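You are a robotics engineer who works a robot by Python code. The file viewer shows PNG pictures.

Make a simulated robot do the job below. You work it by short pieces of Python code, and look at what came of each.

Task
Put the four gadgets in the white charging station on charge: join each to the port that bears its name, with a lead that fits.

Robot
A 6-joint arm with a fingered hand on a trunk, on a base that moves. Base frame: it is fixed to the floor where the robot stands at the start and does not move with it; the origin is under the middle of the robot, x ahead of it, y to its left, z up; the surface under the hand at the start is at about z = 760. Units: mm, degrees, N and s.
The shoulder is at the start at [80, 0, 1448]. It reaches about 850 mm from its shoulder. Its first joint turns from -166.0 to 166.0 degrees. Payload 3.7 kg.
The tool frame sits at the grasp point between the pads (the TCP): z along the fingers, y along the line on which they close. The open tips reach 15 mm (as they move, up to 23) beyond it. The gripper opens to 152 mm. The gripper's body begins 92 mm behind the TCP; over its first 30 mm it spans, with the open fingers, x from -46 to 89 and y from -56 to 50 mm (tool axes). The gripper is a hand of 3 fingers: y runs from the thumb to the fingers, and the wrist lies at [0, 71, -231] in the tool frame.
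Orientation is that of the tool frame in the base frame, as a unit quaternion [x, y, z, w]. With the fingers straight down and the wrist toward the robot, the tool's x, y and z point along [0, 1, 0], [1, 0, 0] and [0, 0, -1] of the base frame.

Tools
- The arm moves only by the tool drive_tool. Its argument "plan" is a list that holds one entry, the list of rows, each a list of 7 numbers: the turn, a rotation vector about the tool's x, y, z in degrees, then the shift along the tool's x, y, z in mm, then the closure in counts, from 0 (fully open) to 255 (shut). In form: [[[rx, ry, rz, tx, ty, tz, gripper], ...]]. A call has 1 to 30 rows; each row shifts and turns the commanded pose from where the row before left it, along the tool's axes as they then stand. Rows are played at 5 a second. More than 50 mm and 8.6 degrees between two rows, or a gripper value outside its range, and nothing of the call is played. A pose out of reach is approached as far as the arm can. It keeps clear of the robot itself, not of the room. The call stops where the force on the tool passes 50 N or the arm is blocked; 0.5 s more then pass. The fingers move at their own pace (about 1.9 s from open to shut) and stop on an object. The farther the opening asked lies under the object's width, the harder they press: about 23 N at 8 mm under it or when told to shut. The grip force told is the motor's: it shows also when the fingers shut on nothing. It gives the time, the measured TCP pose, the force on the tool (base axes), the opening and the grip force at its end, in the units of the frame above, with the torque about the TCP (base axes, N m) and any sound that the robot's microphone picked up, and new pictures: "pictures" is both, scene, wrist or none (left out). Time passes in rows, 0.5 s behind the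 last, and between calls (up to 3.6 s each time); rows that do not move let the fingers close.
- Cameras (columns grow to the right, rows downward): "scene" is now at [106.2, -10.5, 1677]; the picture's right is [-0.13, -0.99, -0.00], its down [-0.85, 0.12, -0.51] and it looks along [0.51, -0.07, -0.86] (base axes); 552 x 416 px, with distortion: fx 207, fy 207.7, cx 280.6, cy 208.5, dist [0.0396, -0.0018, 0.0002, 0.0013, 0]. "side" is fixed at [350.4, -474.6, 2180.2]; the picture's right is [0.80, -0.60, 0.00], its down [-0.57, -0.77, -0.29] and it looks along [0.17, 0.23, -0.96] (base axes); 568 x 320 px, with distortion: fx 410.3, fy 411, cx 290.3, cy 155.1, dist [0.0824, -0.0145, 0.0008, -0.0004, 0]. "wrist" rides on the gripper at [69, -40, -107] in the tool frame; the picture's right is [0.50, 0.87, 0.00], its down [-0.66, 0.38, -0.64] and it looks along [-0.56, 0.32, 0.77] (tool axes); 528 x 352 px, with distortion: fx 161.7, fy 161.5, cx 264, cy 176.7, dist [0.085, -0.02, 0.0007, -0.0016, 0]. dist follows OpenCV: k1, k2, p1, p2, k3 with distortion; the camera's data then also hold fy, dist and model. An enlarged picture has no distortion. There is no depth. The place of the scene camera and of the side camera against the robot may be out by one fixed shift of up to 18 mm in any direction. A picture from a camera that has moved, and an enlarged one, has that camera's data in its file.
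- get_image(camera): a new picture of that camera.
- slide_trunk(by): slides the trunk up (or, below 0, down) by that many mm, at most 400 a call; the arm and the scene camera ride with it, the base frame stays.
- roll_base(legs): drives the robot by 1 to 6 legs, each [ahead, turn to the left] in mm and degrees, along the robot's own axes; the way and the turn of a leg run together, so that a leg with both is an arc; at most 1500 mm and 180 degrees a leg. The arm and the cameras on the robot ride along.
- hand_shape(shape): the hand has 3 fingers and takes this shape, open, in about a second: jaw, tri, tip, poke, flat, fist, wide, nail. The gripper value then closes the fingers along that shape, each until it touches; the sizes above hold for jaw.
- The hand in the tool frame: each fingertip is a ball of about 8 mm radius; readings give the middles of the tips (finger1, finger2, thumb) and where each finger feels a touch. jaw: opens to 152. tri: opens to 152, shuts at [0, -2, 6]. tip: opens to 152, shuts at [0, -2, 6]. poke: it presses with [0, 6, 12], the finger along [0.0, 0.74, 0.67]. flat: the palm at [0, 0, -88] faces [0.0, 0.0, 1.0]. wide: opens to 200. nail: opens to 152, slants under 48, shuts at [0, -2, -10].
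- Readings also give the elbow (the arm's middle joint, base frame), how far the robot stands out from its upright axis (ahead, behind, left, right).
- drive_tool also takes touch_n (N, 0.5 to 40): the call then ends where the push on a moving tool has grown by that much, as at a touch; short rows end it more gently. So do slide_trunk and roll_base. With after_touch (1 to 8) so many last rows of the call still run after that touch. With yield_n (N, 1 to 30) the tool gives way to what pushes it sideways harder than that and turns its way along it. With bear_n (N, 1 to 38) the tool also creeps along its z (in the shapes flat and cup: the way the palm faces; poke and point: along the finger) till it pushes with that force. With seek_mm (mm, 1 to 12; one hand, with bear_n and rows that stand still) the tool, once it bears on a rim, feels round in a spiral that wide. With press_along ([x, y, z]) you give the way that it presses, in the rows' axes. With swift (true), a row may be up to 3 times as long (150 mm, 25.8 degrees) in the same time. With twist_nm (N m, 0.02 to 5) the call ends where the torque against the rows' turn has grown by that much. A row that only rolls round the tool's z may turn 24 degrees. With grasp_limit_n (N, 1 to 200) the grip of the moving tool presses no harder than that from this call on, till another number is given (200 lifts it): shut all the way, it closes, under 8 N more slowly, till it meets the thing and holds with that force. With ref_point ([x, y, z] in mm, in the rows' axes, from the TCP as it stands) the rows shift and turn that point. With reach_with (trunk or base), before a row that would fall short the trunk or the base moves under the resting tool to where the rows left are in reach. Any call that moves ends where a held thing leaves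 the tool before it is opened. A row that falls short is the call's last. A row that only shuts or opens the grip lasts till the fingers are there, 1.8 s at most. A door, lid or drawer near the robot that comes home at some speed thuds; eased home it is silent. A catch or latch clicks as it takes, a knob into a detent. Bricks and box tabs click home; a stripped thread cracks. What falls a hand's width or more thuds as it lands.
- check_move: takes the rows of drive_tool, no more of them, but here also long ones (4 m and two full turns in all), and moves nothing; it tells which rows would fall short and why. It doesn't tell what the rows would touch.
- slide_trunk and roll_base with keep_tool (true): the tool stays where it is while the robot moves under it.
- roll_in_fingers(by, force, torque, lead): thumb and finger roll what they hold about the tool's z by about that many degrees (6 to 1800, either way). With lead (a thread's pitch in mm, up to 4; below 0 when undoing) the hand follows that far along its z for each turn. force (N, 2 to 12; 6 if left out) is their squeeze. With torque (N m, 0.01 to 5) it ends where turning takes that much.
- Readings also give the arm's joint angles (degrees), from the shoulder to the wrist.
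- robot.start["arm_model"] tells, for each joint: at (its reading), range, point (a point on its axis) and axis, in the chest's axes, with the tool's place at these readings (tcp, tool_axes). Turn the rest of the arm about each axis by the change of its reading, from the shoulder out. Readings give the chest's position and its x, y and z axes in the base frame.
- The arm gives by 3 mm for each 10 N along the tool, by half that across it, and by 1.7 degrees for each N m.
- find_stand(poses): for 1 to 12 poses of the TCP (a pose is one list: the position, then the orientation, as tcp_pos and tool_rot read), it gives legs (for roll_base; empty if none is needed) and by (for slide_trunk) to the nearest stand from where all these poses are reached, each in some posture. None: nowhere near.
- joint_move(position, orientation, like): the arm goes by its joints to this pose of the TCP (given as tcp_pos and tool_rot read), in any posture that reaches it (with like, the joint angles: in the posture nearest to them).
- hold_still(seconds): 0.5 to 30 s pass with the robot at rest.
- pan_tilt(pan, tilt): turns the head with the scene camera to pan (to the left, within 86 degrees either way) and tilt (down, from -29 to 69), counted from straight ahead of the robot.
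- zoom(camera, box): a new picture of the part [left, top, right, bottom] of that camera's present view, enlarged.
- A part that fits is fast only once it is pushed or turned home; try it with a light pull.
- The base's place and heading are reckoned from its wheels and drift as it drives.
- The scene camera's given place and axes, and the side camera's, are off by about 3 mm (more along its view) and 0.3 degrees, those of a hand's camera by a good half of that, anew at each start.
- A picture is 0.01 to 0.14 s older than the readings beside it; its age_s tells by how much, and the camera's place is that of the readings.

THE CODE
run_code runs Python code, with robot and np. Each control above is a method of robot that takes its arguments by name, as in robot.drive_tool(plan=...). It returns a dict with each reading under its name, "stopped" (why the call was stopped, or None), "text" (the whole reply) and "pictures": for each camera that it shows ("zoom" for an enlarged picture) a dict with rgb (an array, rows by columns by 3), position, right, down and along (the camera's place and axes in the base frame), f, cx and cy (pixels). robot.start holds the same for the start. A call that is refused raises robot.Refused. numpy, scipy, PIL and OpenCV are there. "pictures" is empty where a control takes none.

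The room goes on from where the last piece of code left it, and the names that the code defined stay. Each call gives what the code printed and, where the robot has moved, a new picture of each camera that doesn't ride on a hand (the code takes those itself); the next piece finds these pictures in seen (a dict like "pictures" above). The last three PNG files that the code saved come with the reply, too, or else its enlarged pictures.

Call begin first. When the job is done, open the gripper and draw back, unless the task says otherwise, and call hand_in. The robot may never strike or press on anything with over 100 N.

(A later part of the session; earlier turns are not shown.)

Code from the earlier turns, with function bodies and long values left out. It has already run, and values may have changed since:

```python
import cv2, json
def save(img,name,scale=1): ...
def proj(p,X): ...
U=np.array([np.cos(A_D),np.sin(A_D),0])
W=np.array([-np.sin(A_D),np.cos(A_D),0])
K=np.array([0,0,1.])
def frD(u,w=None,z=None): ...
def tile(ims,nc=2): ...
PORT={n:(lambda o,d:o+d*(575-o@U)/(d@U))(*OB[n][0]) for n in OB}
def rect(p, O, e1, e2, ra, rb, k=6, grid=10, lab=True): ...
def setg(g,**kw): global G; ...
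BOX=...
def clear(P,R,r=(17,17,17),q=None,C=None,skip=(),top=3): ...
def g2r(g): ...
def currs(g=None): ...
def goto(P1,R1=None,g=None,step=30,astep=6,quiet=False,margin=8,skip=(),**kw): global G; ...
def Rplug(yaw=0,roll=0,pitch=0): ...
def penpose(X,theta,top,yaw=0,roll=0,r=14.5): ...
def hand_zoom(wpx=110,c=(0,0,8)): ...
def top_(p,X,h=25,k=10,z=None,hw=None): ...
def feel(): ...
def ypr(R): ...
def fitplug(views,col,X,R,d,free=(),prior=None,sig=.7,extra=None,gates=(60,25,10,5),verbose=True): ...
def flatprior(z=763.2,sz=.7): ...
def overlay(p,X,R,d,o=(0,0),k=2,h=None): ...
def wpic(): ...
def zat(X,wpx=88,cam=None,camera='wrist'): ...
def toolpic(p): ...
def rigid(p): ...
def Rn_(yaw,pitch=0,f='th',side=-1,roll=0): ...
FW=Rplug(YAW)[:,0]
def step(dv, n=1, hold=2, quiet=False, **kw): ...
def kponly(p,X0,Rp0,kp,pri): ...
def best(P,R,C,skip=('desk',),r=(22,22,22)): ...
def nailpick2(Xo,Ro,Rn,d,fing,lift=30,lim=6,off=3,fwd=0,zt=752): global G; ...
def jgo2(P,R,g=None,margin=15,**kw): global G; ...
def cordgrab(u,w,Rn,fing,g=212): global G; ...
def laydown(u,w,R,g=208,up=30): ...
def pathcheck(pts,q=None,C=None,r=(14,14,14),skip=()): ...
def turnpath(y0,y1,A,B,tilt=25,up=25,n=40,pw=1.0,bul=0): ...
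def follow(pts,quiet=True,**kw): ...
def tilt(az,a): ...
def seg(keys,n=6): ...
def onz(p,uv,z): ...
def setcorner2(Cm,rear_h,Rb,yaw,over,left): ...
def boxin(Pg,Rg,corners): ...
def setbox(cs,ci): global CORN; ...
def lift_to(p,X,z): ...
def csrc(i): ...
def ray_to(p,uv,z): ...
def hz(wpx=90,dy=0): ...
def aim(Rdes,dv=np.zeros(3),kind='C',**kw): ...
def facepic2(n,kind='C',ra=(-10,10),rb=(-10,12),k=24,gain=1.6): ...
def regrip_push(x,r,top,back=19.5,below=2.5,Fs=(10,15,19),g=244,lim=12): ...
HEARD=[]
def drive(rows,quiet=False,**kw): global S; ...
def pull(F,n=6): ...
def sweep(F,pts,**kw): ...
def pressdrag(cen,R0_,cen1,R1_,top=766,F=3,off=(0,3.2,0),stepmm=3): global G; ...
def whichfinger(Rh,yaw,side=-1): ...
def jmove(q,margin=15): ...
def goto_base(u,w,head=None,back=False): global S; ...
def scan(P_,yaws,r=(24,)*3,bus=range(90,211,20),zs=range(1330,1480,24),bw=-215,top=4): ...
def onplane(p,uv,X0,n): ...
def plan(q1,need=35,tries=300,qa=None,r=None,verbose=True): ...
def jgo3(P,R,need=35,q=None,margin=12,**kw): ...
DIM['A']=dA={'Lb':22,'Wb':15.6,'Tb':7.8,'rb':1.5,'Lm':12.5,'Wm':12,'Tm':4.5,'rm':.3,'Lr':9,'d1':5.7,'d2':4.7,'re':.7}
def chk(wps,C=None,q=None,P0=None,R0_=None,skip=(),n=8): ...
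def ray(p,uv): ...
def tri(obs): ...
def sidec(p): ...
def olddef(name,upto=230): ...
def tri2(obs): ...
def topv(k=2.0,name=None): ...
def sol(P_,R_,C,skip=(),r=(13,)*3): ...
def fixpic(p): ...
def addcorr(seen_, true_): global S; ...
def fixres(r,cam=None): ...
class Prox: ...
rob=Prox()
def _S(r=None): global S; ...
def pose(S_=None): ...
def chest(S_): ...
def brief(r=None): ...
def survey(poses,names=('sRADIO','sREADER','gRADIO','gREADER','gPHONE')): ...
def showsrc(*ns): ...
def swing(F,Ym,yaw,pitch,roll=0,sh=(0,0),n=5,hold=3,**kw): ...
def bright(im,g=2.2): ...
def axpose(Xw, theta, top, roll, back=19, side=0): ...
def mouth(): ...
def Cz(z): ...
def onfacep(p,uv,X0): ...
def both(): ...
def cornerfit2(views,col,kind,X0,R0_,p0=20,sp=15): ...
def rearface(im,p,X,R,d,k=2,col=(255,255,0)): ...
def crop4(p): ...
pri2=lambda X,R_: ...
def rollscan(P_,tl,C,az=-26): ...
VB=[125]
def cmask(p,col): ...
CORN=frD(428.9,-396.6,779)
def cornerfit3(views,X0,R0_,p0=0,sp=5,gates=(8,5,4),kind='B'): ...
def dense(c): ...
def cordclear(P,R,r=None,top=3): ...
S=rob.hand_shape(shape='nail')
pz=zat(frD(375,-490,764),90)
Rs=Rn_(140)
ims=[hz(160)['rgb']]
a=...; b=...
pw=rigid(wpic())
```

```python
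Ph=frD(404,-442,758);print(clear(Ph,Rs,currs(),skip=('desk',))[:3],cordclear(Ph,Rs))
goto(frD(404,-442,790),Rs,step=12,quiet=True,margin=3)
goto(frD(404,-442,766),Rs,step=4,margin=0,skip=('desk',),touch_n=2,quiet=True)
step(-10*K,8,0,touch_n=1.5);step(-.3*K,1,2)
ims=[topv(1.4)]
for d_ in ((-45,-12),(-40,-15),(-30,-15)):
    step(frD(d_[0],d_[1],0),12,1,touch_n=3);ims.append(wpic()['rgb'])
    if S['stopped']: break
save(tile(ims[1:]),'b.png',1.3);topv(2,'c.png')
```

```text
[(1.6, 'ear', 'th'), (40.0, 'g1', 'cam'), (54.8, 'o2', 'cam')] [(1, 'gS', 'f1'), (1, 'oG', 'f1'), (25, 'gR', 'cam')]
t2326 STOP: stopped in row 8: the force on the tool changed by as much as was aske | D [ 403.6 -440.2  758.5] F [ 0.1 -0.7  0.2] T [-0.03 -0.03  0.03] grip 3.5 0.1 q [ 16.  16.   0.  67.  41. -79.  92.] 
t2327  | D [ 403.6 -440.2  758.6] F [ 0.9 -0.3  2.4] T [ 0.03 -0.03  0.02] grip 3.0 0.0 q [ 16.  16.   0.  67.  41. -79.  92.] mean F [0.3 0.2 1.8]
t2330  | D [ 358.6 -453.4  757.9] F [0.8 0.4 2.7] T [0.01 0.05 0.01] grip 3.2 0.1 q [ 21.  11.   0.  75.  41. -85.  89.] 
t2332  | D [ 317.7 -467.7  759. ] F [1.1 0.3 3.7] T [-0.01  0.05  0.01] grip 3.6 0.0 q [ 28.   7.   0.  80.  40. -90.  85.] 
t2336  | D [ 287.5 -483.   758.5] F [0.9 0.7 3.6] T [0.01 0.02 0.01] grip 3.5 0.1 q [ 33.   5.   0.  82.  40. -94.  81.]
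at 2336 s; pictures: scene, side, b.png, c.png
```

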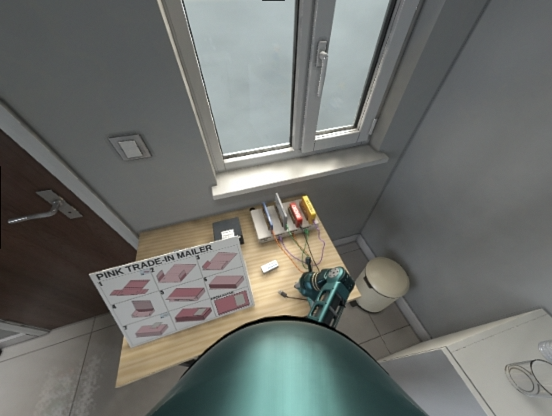

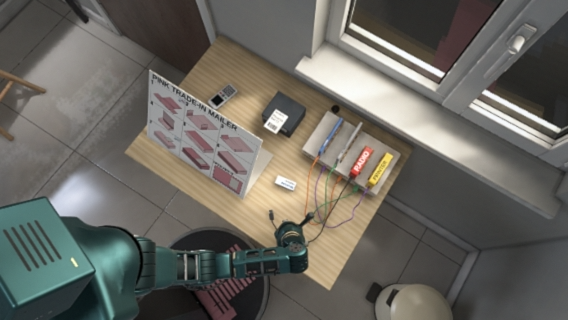

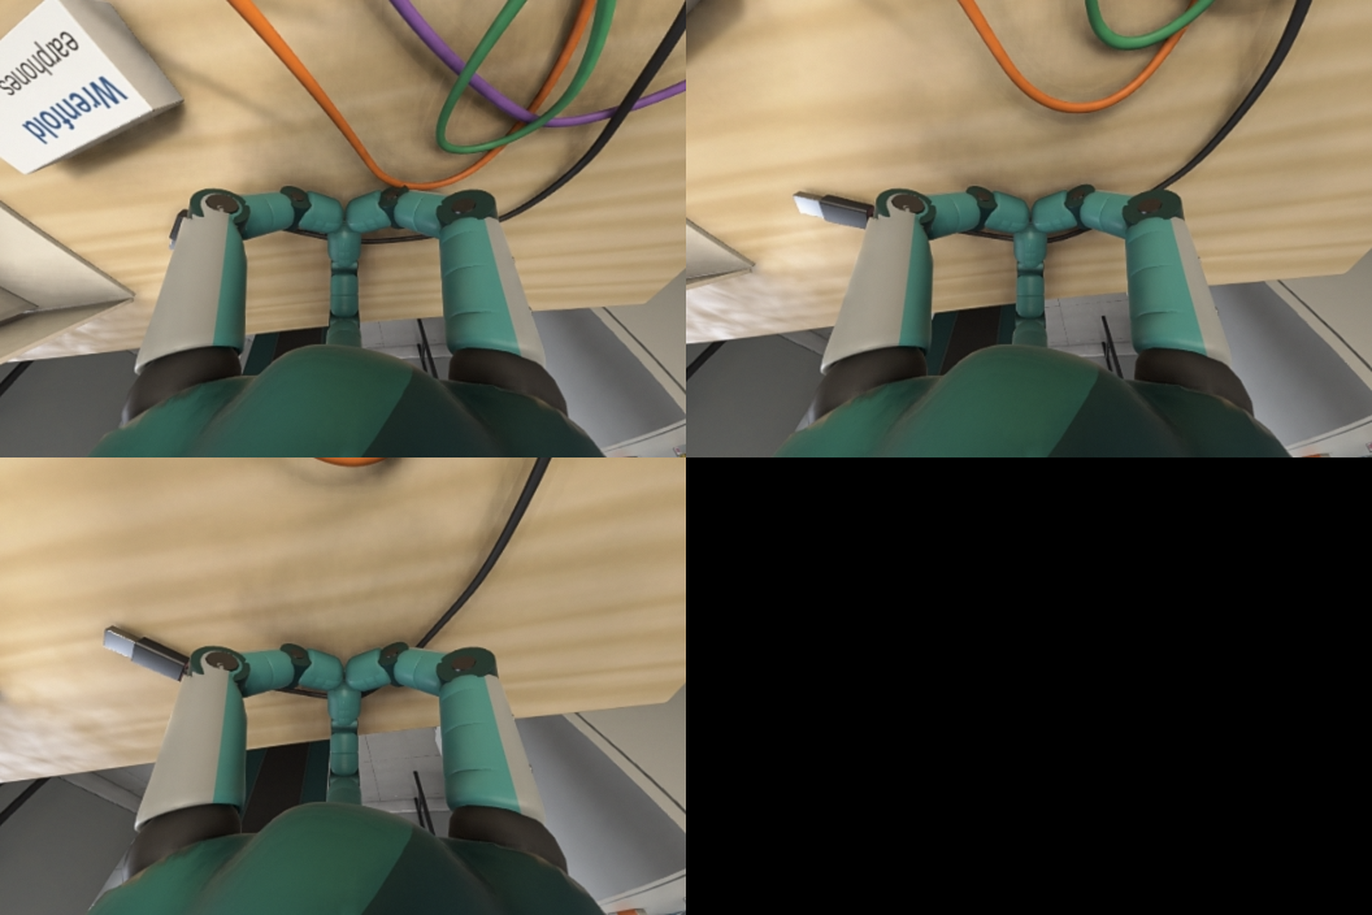

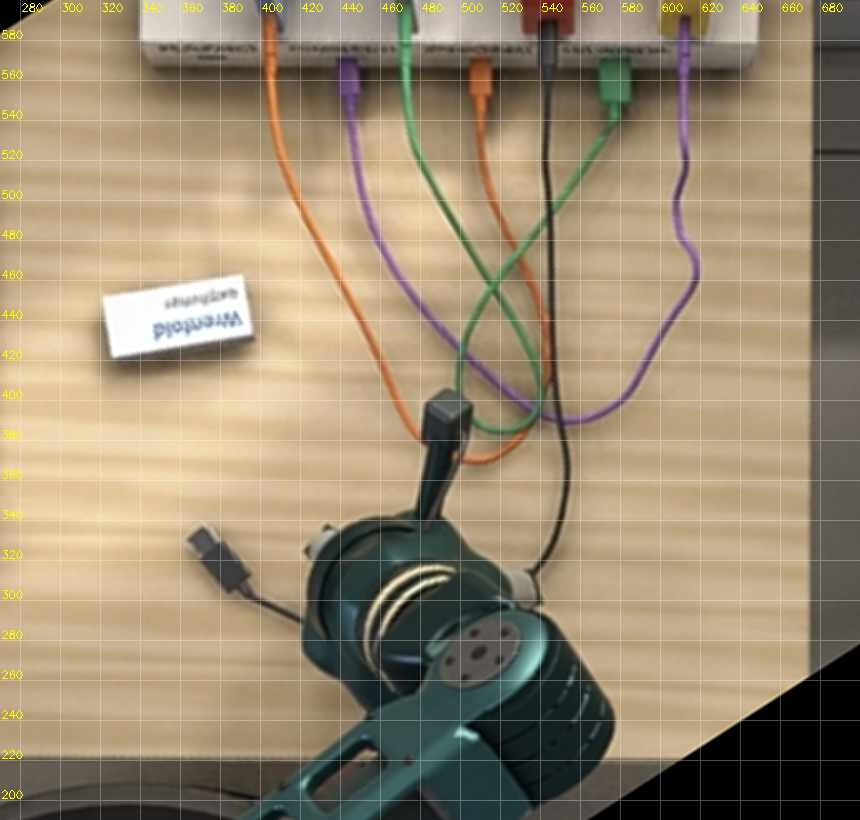

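```python
step(frD(6,3,3),2,0,True);step(60*K,3,1,True)
st=[i for i in range(340,405) if "'A'" in csrc(i) or 'dA' in csrc(i)]
print(st)
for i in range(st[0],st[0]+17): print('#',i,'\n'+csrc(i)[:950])
```

```text
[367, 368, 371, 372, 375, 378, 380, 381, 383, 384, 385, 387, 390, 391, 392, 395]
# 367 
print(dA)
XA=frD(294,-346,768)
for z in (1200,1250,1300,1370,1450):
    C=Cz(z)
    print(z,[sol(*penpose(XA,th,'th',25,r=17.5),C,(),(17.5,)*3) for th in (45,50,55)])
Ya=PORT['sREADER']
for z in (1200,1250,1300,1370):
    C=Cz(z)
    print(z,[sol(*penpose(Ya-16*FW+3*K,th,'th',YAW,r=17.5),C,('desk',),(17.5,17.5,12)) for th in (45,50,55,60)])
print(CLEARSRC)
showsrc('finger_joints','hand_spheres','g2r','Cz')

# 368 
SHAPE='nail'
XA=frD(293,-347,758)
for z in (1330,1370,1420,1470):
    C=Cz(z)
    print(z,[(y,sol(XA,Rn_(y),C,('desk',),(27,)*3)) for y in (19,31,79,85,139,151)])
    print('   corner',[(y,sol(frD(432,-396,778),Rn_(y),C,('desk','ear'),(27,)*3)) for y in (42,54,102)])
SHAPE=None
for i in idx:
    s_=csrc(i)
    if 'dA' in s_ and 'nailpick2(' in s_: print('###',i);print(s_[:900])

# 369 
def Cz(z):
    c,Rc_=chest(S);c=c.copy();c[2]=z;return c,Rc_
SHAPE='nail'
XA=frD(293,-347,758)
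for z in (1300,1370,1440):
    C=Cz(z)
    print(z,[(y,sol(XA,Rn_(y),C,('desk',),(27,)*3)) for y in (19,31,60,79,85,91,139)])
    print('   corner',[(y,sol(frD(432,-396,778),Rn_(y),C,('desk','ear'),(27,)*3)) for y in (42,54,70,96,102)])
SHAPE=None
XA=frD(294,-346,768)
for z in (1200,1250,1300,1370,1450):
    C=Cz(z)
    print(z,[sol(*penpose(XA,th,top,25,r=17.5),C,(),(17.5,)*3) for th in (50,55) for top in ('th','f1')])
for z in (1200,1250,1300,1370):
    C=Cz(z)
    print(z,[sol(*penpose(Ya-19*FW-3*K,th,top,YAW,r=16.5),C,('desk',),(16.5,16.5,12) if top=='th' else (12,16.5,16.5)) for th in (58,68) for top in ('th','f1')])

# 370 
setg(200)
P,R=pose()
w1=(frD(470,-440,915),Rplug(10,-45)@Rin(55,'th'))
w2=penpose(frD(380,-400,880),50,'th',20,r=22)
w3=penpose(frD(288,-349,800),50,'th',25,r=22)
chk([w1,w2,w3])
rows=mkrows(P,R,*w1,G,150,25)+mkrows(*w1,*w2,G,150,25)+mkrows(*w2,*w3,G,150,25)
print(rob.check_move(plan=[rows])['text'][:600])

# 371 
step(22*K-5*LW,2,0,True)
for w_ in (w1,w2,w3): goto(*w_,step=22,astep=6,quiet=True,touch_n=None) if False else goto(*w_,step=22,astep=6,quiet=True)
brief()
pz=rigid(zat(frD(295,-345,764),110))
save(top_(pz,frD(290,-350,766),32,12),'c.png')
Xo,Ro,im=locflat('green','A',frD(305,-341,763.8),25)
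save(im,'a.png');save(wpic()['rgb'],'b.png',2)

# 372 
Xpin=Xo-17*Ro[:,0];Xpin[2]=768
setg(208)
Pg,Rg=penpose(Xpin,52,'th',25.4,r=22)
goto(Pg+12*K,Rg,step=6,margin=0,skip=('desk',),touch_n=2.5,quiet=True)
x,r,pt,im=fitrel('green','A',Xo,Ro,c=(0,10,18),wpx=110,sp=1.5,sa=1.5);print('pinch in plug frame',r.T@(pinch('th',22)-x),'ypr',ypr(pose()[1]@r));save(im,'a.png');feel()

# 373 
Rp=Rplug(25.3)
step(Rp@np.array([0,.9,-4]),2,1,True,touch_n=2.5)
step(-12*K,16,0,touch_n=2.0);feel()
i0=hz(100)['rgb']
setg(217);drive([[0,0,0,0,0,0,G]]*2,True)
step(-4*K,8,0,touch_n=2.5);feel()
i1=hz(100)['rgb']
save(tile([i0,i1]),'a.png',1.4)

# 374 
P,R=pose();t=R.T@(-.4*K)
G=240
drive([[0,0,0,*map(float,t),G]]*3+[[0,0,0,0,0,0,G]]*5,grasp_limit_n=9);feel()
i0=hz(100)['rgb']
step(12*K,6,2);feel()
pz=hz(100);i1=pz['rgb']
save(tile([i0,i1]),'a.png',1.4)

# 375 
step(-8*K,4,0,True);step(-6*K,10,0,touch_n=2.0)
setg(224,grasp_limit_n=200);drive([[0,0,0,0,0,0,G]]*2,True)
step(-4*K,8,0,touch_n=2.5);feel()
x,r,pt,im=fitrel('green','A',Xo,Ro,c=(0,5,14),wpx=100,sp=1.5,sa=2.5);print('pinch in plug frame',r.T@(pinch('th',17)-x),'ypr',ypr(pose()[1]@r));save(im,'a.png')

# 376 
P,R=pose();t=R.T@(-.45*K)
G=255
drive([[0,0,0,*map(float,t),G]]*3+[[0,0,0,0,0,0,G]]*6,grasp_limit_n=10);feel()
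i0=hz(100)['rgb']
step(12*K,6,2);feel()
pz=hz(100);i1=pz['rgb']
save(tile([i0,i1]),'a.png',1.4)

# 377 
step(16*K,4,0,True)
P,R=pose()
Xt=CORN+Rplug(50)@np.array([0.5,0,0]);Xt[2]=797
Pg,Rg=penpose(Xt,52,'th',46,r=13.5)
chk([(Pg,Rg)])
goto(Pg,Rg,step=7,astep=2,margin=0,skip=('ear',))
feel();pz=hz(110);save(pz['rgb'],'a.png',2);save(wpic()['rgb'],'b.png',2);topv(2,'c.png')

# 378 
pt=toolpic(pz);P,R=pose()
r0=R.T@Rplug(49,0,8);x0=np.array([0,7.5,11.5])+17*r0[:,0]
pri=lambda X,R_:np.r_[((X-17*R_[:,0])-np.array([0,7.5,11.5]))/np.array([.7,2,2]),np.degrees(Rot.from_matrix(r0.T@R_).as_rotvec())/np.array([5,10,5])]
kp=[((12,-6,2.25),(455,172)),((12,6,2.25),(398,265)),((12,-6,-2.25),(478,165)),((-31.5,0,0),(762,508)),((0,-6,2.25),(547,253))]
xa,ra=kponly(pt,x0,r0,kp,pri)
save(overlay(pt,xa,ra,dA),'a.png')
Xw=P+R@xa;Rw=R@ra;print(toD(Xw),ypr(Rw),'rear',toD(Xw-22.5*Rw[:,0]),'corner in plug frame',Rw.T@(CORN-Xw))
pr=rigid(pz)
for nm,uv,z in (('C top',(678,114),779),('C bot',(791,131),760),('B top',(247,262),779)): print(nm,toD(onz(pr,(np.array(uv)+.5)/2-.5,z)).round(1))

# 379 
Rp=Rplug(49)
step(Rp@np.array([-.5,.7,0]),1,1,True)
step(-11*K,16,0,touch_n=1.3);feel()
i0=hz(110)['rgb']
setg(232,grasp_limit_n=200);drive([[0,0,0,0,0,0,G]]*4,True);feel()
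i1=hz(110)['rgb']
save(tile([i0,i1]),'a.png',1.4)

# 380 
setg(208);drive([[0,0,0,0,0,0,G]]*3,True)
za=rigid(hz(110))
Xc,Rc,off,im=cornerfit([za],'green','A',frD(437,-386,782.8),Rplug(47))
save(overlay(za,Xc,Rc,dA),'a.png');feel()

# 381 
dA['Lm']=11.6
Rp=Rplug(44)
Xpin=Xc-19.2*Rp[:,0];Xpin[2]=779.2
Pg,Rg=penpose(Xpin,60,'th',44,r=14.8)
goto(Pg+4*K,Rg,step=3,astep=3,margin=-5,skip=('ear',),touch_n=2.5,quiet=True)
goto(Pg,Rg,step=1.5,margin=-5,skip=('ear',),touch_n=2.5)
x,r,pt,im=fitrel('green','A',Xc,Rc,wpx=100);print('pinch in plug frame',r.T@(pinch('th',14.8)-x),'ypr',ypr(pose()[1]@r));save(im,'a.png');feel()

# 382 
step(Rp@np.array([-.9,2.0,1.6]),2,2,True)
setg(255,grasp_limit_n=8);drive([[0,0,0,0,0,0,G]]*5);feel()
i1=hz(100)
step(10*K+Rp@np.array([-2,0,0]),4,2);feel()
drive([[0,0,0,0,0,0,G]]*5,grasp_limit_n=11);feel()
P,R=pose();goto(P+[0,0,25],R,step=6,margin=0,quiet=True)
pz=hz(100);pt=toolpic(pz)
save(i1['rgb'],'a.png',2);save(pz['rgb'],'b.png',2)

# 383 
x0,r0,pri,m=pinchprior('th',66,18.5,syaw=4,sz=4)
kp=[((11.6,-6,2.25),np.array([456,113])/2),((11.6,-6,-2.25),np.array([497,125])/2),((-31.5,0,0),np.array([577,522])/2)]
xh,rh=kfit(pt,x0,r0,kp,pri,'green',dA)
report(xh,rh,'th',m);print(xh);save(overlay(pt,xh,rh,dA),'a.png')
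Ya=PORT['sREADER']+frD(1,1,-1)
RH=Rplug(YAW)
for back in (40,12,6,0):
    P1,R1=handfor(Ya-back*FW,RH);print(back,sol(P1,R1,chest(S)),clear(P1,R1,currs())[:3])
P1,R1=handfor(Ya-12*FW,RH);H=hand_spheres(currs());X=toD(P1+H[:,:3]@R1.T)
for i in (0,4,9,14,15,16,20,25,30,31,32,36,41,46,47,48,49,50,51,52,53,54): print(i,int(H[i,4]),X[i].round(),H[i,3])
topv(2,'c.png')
at 2338 s; pictures: scene, side
```

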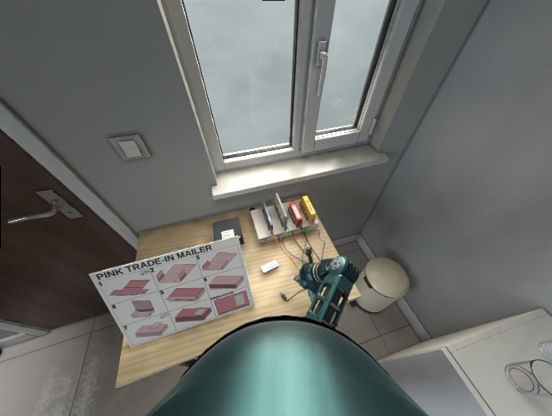

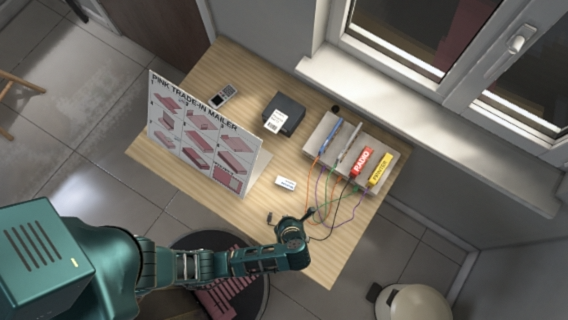

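```python
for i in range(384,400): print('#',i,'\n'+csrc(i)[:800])
topv(2,'a.png')
```

```text
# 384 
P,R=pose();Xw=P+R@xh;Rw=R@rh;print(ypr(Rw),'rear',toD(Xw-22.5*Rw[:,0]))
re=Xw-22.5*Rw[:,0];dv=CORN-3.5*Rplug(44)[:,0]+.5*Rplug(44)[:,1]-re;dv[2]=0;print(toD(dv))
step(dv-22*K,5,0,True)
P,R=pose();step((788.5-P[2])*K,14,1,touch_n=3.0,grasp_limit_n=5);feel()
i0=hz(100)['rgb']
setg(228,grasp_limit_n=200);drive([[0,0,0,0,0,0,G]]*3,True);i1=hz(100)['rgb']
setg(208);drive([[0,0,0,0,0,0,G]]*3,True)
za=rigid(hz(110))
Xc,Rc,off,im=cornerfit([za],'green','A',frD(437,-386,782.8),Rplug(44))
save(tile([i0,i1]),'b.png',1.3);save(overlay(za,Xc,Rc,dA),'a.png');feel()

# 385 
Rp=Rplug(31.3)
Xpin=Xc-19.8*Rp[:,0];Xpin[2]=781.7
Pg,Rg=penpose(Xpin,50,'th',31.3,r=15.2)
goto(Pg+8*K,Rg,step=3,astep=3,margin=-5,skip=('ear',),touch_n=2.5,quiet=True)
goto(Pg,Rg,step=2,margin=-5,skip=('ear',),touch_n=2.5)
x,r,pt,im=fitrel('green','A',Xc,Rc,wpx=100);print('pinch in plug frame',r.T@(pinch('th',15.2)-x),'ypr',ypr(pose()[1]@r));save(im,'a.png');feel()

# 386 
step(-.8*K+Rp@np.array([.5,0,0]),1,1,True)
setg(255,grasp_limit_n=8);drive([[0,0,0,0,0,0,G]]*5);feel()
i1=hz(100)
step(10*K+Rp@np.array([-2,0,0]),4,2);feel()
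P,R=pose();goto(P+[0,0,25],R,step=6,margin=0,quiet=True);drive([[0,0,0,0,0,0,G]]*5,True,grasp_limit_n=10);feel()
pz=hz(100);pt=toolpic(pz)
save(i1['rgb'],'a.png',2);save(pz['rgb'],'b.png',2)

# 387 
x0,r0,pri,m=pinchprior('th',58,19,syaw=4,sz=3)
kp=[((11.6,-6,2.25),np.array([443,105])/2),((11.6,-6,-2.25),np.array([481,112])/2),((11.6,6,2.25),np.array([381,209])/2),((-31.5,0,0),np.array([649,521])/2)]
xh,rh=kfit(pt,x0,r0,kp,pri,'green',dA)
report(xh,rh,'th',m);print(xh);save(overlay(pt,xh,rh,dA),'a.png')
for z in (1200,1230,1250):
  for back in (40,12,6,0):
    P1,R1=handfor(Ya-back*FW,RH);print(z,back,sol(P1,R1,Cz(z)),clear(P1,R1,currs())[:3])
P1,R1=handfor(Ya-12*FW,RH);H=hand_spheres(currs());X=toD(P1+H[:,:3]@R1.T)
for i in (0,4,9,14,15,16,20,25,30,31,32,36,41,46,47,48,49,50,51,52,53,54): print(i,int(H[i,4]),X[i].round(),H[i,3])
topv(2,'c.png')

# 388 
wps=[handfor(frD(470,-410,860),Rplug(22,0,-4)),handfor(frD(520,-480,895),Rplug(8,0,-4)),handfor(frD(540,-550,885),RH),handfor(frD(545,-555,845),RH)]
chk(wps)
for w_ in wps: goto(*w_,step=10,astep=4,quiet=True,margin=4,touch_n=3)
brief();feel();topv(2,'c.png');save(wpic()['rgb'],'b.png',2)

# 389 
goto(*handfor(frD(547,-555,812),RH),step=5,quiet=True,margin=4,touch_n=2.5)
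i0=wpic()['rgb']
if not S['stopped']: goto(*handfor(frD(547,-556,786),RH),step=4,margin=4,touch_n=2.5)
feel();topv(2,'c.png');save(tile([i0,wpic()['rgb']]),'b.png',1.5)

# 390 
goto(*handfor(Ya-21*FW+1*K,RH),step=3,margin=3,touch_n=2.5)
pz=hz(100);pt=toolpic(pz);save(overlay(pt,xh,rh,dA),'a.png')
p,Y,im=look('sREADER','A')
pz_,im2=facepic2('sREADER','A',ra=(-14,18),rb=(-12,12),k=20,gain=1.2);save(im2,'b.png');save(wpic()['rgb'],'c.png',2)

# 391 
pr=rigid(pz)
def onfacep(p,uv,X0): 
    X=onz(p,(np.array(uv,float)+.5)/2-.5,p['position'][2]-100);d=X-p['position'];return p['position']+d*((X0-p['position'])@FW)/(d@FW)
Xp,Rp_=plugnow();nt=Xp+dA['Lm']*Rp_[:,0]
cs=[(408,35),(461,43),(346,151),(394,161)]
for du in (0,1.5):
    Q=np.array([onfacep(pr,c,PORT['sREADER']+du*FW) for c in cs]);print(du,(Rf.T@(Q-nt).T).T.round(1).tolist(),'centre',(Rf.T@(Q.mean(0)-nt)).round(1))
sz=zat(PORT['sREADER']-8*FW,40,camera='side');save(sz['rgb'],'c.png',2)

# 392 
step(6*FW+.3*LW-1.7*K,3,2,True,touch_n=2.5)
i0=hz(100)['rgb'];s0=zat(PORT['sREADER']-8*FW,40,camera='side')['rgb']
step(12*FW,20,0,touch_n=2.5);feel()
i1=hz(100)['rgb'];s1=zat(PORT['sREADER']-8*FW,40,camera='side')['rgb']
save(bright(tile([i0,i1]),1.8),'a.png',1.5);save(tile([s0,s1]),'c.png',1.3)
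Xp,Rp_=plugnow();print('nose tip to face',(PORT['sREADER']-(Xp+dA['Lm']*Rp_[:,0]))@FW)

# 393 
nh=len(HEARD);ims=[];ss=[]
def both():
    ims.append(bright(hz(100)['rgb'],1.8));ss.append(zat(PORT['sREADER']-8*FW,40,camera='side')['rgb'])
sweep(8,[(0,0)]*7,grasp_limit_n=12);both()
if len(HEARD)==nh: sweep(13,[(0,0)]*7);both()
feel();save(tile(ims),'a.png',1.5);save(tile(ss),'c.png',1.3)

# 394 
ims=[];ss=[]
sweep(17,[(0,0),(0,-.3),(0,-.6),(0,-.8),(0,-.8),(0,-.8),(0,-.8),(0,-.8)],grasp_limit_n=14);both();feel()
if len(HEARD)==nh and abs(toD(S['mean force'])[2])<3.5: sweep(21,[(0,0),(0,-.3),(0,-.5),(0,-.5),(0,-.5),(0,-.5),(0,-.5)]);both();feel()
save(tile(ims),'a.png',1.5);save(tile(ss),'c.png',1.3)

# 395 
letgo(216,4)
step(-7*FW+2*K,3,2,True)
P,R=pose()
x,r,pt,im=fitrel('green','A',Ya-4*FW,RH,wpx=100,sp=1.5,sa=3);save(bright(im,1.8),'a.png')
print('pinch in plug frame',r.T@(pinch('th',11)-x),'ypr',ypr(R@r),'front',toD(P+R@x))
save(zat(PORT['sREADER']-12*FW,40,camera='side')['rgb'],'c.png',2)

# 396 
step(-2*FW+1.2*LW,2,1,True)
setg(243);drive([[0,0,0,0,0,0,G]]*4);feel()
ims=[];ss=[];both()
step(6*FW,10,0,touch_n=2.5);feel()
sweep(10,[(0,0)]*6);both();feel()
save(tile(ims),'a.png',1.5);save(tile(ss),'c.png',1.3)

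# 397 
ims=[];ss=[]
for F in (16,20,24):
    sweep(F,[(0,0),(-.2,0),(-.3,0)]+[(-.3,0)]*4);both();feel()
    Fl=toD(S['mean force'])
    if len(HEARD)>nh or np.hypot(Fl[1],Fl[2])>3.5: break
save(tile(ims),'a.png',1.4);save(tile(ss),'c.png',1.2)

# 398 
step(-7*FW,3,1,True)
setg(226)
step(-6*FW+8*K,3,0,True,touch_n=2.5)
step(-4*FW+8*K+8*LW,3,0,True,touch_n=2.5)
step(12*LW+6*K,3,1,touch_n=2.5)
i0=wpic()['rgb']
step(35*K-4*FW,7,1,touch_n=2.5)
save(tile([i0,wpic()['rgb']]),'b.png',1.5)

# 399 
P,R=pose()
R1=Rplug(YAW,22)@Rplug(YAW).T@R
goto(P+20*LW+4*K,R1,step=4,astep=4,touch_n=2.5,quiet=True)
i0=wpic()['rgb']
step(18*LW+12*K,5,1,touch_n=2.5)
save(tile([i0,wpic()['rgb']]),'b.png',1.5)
at 2338 s; pictures: a.png
```

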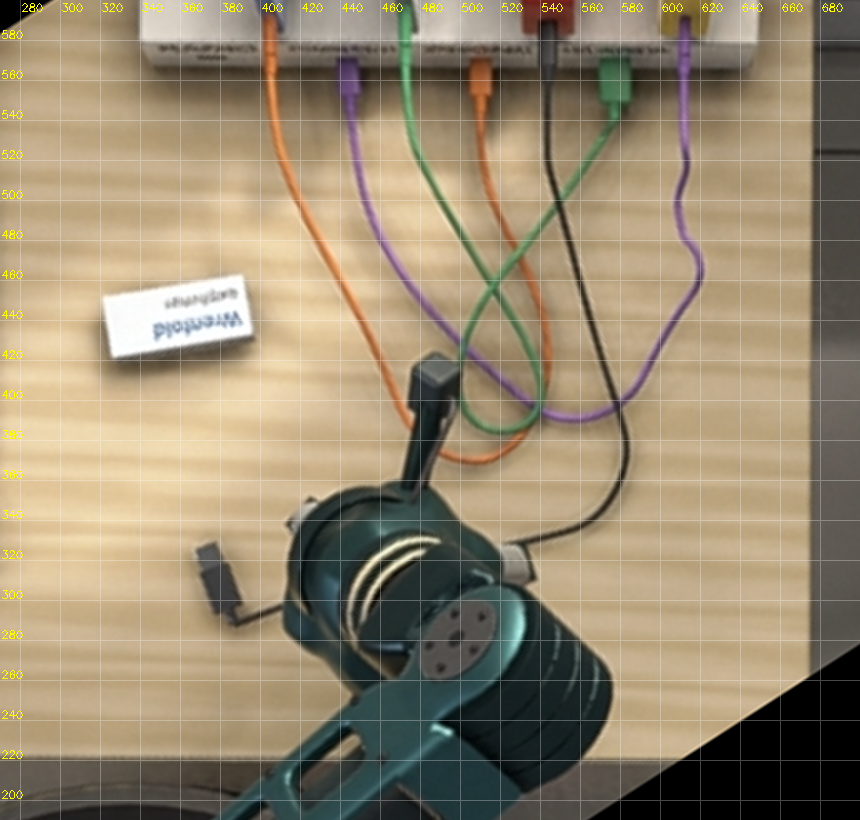

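```python
setg(196,grasp_limit_n=200)
SHAPE='nail'
for z in (1330,1375,1420): print(z,[sol(P_,R_,Cz(z),('desk','ear'),(26,)*3) for P_,R_ in ((frD(308,-378,757),Rn_(22)),(frD(308,-378,830),Rn_(22)),(frD(435,-390,778),Rn_(40)),(frD(435,-390,830),Rn_(40)))])
SHAPE=None
goto(frD(310,-470,900),Rn_(140),step=25,quiet=True)
jgo3(frD(315,-400,850),Rn_(22),need=45)
goto(frD(312,-380,815),Rn_(22),step=12)
pb=rigid(zat(frD(308,-378,764),100));save(np.clip(top_(pb,frD(308,-378,766),28,14,z=766,hw=35)*1.3,0,255),'b.png')
```

```text
1330 ['m35 q5 -35 q6 -79 q7 -115 c30sign', 'm22 q5 -35 q6 -92 q7 -124 c30sign', 'm37 q5 -27 q6 -70 q7 -134 c14sign', 'm32 q5 -26 q6 -79 q7 -139 c33sign']
1375 ['m43 q5 -37 q6 -71 q7 -109 c30sign', 'm30 q5 -35 q6 -84 q7 -119 c30sign', 'm43 q5 -30 q6 -61 q7 -128 c14sign', 'm37 q5 -27 q6 -71 q7 -134 c33sign']
1420 ['m51 q5 -39 q6 -63 q7 -102 c30sign', 'm38 q5 -36 q6 -76 q7 -113 c30sign', 'm50 q5 -33 q6 -52 q7 -121 c14sign', 'm42 q5 -29 q6 -62 q7 -129 c33sign']
plan (51.2, 'sign', 'f2') [[27, 7, 0, 120, 1, -108, -18], [17, 12, 0, 108, 11, -98, -108]] need 45 tries 1
t2355  | D [ 315.3 -401.2  849.5] F [ 0.6  0.2 -0.3] T [ 0.01  0.03 -0.01] grip 33.1 0.1 q [  -7.   -5.    0.  114.  -34.  -86. -125.] 
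t2356  | D [ 312.3 -377.3  814.7] F [ 0.5  0.4 -1.1] T [-0.03 -0.01 -0.03] grip 33.1 0.2 q [ -12.   -7.    0.  108.  -35.  -82. -118.]
at 2356 s; pictures: scene, side, b.png
```

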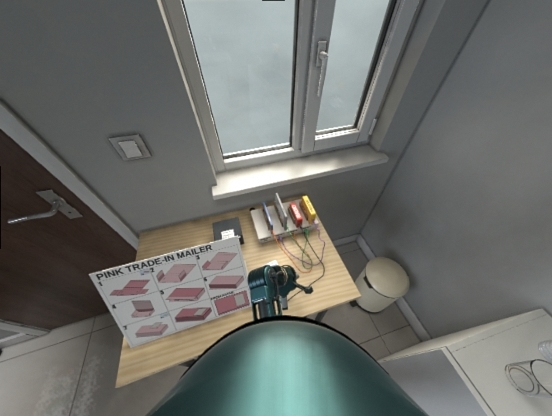

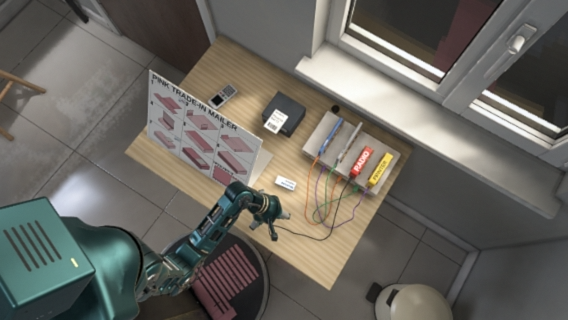

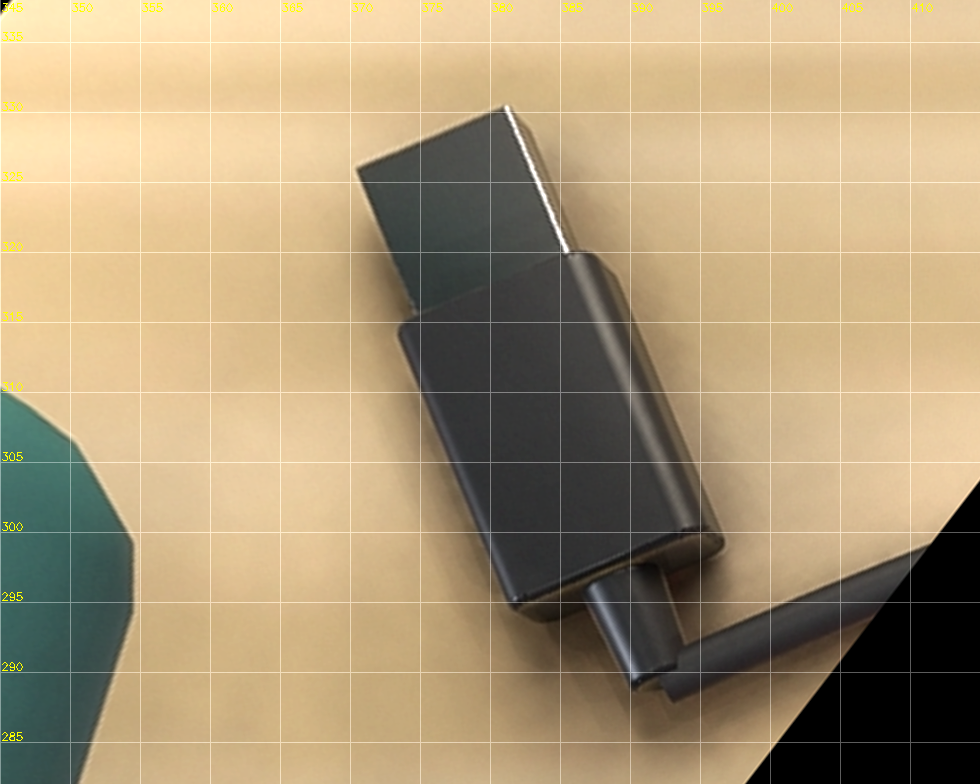

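```python
VB[0]=115
Xo,Ro,d_,off=fitplug([pb],'black',frD(317.5,-380.3,763.75),Rplug(22),dA,prior=flatprior(763.75,.3),sig=.01,gates=(8,5,4))
im=overlay(pb,Xo,Ro,dA,off[0],2)
Rn=Rn_(ypr(Ro)[0])
i0=nailpick2(Xo,Ro,Rn,dA,'th',lift=25,lim=7,off=4.5,fwd=0)
pz=hand_zoom(110,(0,0,0))
save(tile([i0,pz['rgb']],1),'a.png',1.6);save(im,'b.png')
```

```text
fit D [ 318.2 -379.1  763.6] ypr [23.5  0.1  0.1] n [175] cost 8.2 sd [0.24 0.28 0.3  0.5  0.7  0.53] {} off mm [[-0.0, -0.0]]
t2362 STOP: stopped in row 12: the force on the tool changed by as much as was ask | D [ 304.9 -381.2  758.4] F [-0.1  0.5  0.7] T [ 0.03 -0.01  0.02] grip 33.7 0.0 q [ -10.   -8.    0.   96.  -36.  -71. -112.] 
tips [[22.2, 13.5, -9.6], [-21.7, 12.2, -10.0], [0.2, -26.8, -9.6]] touch [None, None, [-0.7, -26.2, -1.4]]
  tipsD [[279.2, -377.7, 768.0], [320.0, -361.4, 768.4], [315.4, -405.9, 768.0]]  touchD [None, None, [316.0, -405.0, 759.8]]
t2366  | D [ 305.8 -381.1  781.9] F [0.  0.  0.1] T [-0.01  0.    0.01] grip 19.1 6.8 q [ -10.   -8.    0.  102.  -35.  -75. -115.] 
tips [[14.8, 7.7, -11.0], [-13.9, 7.7, -10.0], [0.2, -18.0, -11.7]] touch [[9.9, 3.7, -7.7], [-11.4, 2.7, -4.7], [-0.9, -12.5, -8.2]]
  tipsD [[289.2, -380.0, 792.9], [315.5, -368.5, 791.9], [312.8, -397.7, 793.6]]  touchD [[295.3, -381.7, 789.6], [315.2, -374.1, 786.6], [311.7, -392.3, 790.1]]
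at 2366 s; pictures: scene, side, a.png, b.png
```

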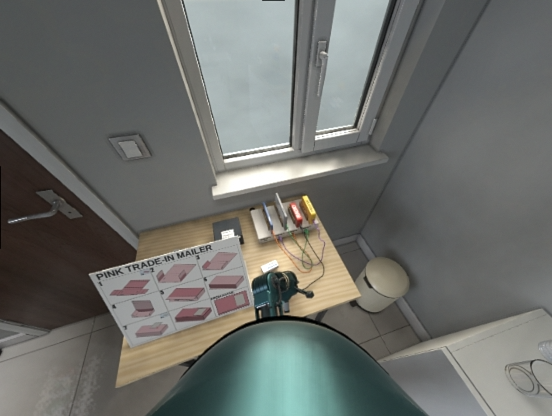

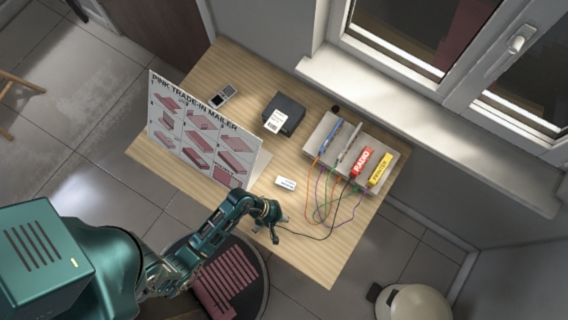

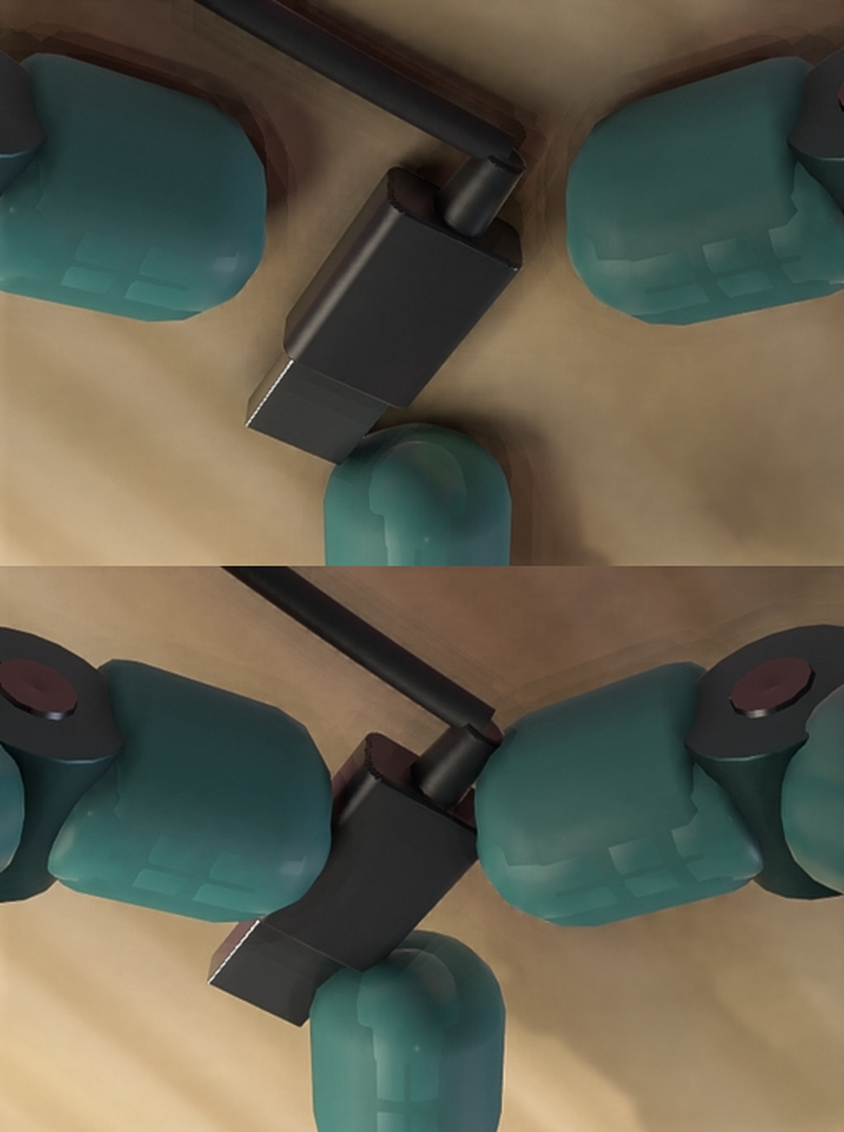

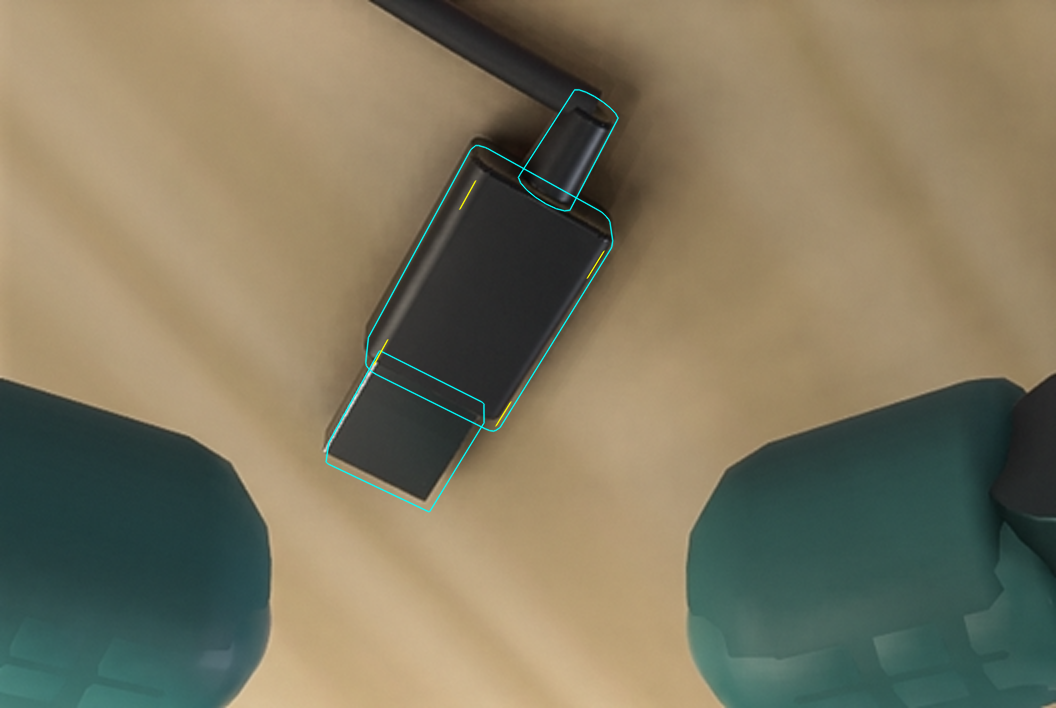

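```python
dA['Lr']=8.2
pt=toolpic(pz);c2=lambda x,y:(x/1.6*2,(y-566)/1.6*2)
kp=[((11.6,-6,2.25),c2(211,975)),((11.6,6,2.25),c2(301,1024)),((-22.2,-6.9,3.3),c2(368,767)),((-30.7,0,0),c2(481,731)),((-.3,7.1,3.3),c2(362,970))]
tp=np.array(S['fingertips'])
r0=Rn.T@Ro;x0=np.array([-11,-4.5,-7.])
def pri(X,R):
    e=(tp-X)@R
    return np.array([((e[0,1]+e[1,1])/2+e[2,1]+1.5)/1.0,(X[2]+6.5)/2,np.degrees(np.arcsin(R[2,1]))/8,np.degrees(np.arcsin(R[2,0]))/10])
xn,rn=kponly(pt,x0,r0,kp,pri);print(xn,xn-22.5*rn[:,0],ypr(Rn@rn),(tp-xn)@rn)
save(overlay(pt,xn,rn,dA),'a.png')
P,R=pose();h=ypr(R@rn)[0];hd=42
Rh=Rn_(ypr(Ro)[0]+hd-h);Rc0=Rplug(hd);rear=xn-22.5*rn[:,0]
Pc=CORN-3.8*Rc0[:,0]+1.5*Rc0[:,1]-Rh@rear;Pc[2]=800
wps=[(frD(360,-390,805),Rn_(32)),(Pc,Rh)];chk(wps)
for w_ in wps: goto(*w_,step=9,astep=3,skip=('ear',),quiet=True)
step([0,0,0],hold=3);feel()
pz=rigid(hand_zoom(130,(0,0,10)));P,R=pose()
im=overlay(pz,P+R@xn,R@rn,dA);uv=(proj(pz,CORN)+.5)*2-.5;cv2.circle(im,tuple(np.int32(uv)),5,(255,0,0),2);save(im,'b.png');topv(2,'c.png')
```

```text
cost 4.9 [-2. -2. -1. -1. -1.  3.  0. -4.  3.  4.]
[-14.15  -4.66  -3.07] [ 8.27 -3.07 -4.09] [19.44 -2.61  4.96] [[-30.08  10.82   5.65]
 [ -1.44  12.86   5.78]
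 [-13.75 -13.57   9.22]]
[ 360. -390.  805.] [  -9   -1    0   99  -31  -73 -127] m 40 jump 2 (26.8, 'desk', 'th')
[ 429. -390.  800.] [  -8    9    0   86  -25  -64 -139] m 33 jump 2 (23.0, 'ear', 'f2')
t2371  | D [ 429.6 -391.   801.2] F [ 0.8 -0.1 -0.2] T [-0.03  0.    0.02] grip 19.2 6.6 q [  -8.    9.    0.   86.  -25.  -64. -139.] mean F [-0.2 -0.  -0.1]
tips [[15.1, 6.9, -10.8], [-13.9, 7.7, -10.0], [0.2, -18.0, -11.7]] touch [[9.2, 4.8, -8.7], [-11.5, 2.0, -4.4], [-0.8, -12.2, -7.0]]
  tipsD [[414.0, -397.1, 811.9], [433.7, -375.8, 811.3], [442.3, -403.8, 812.9]]  touchD [[419.7, -394.3, 809.8], [436.1, -381.4, 805.7], [438.8, -399.0, 808.2]]
at 2371 s; pictures: scene, side, a.png, b.png, c.png
```

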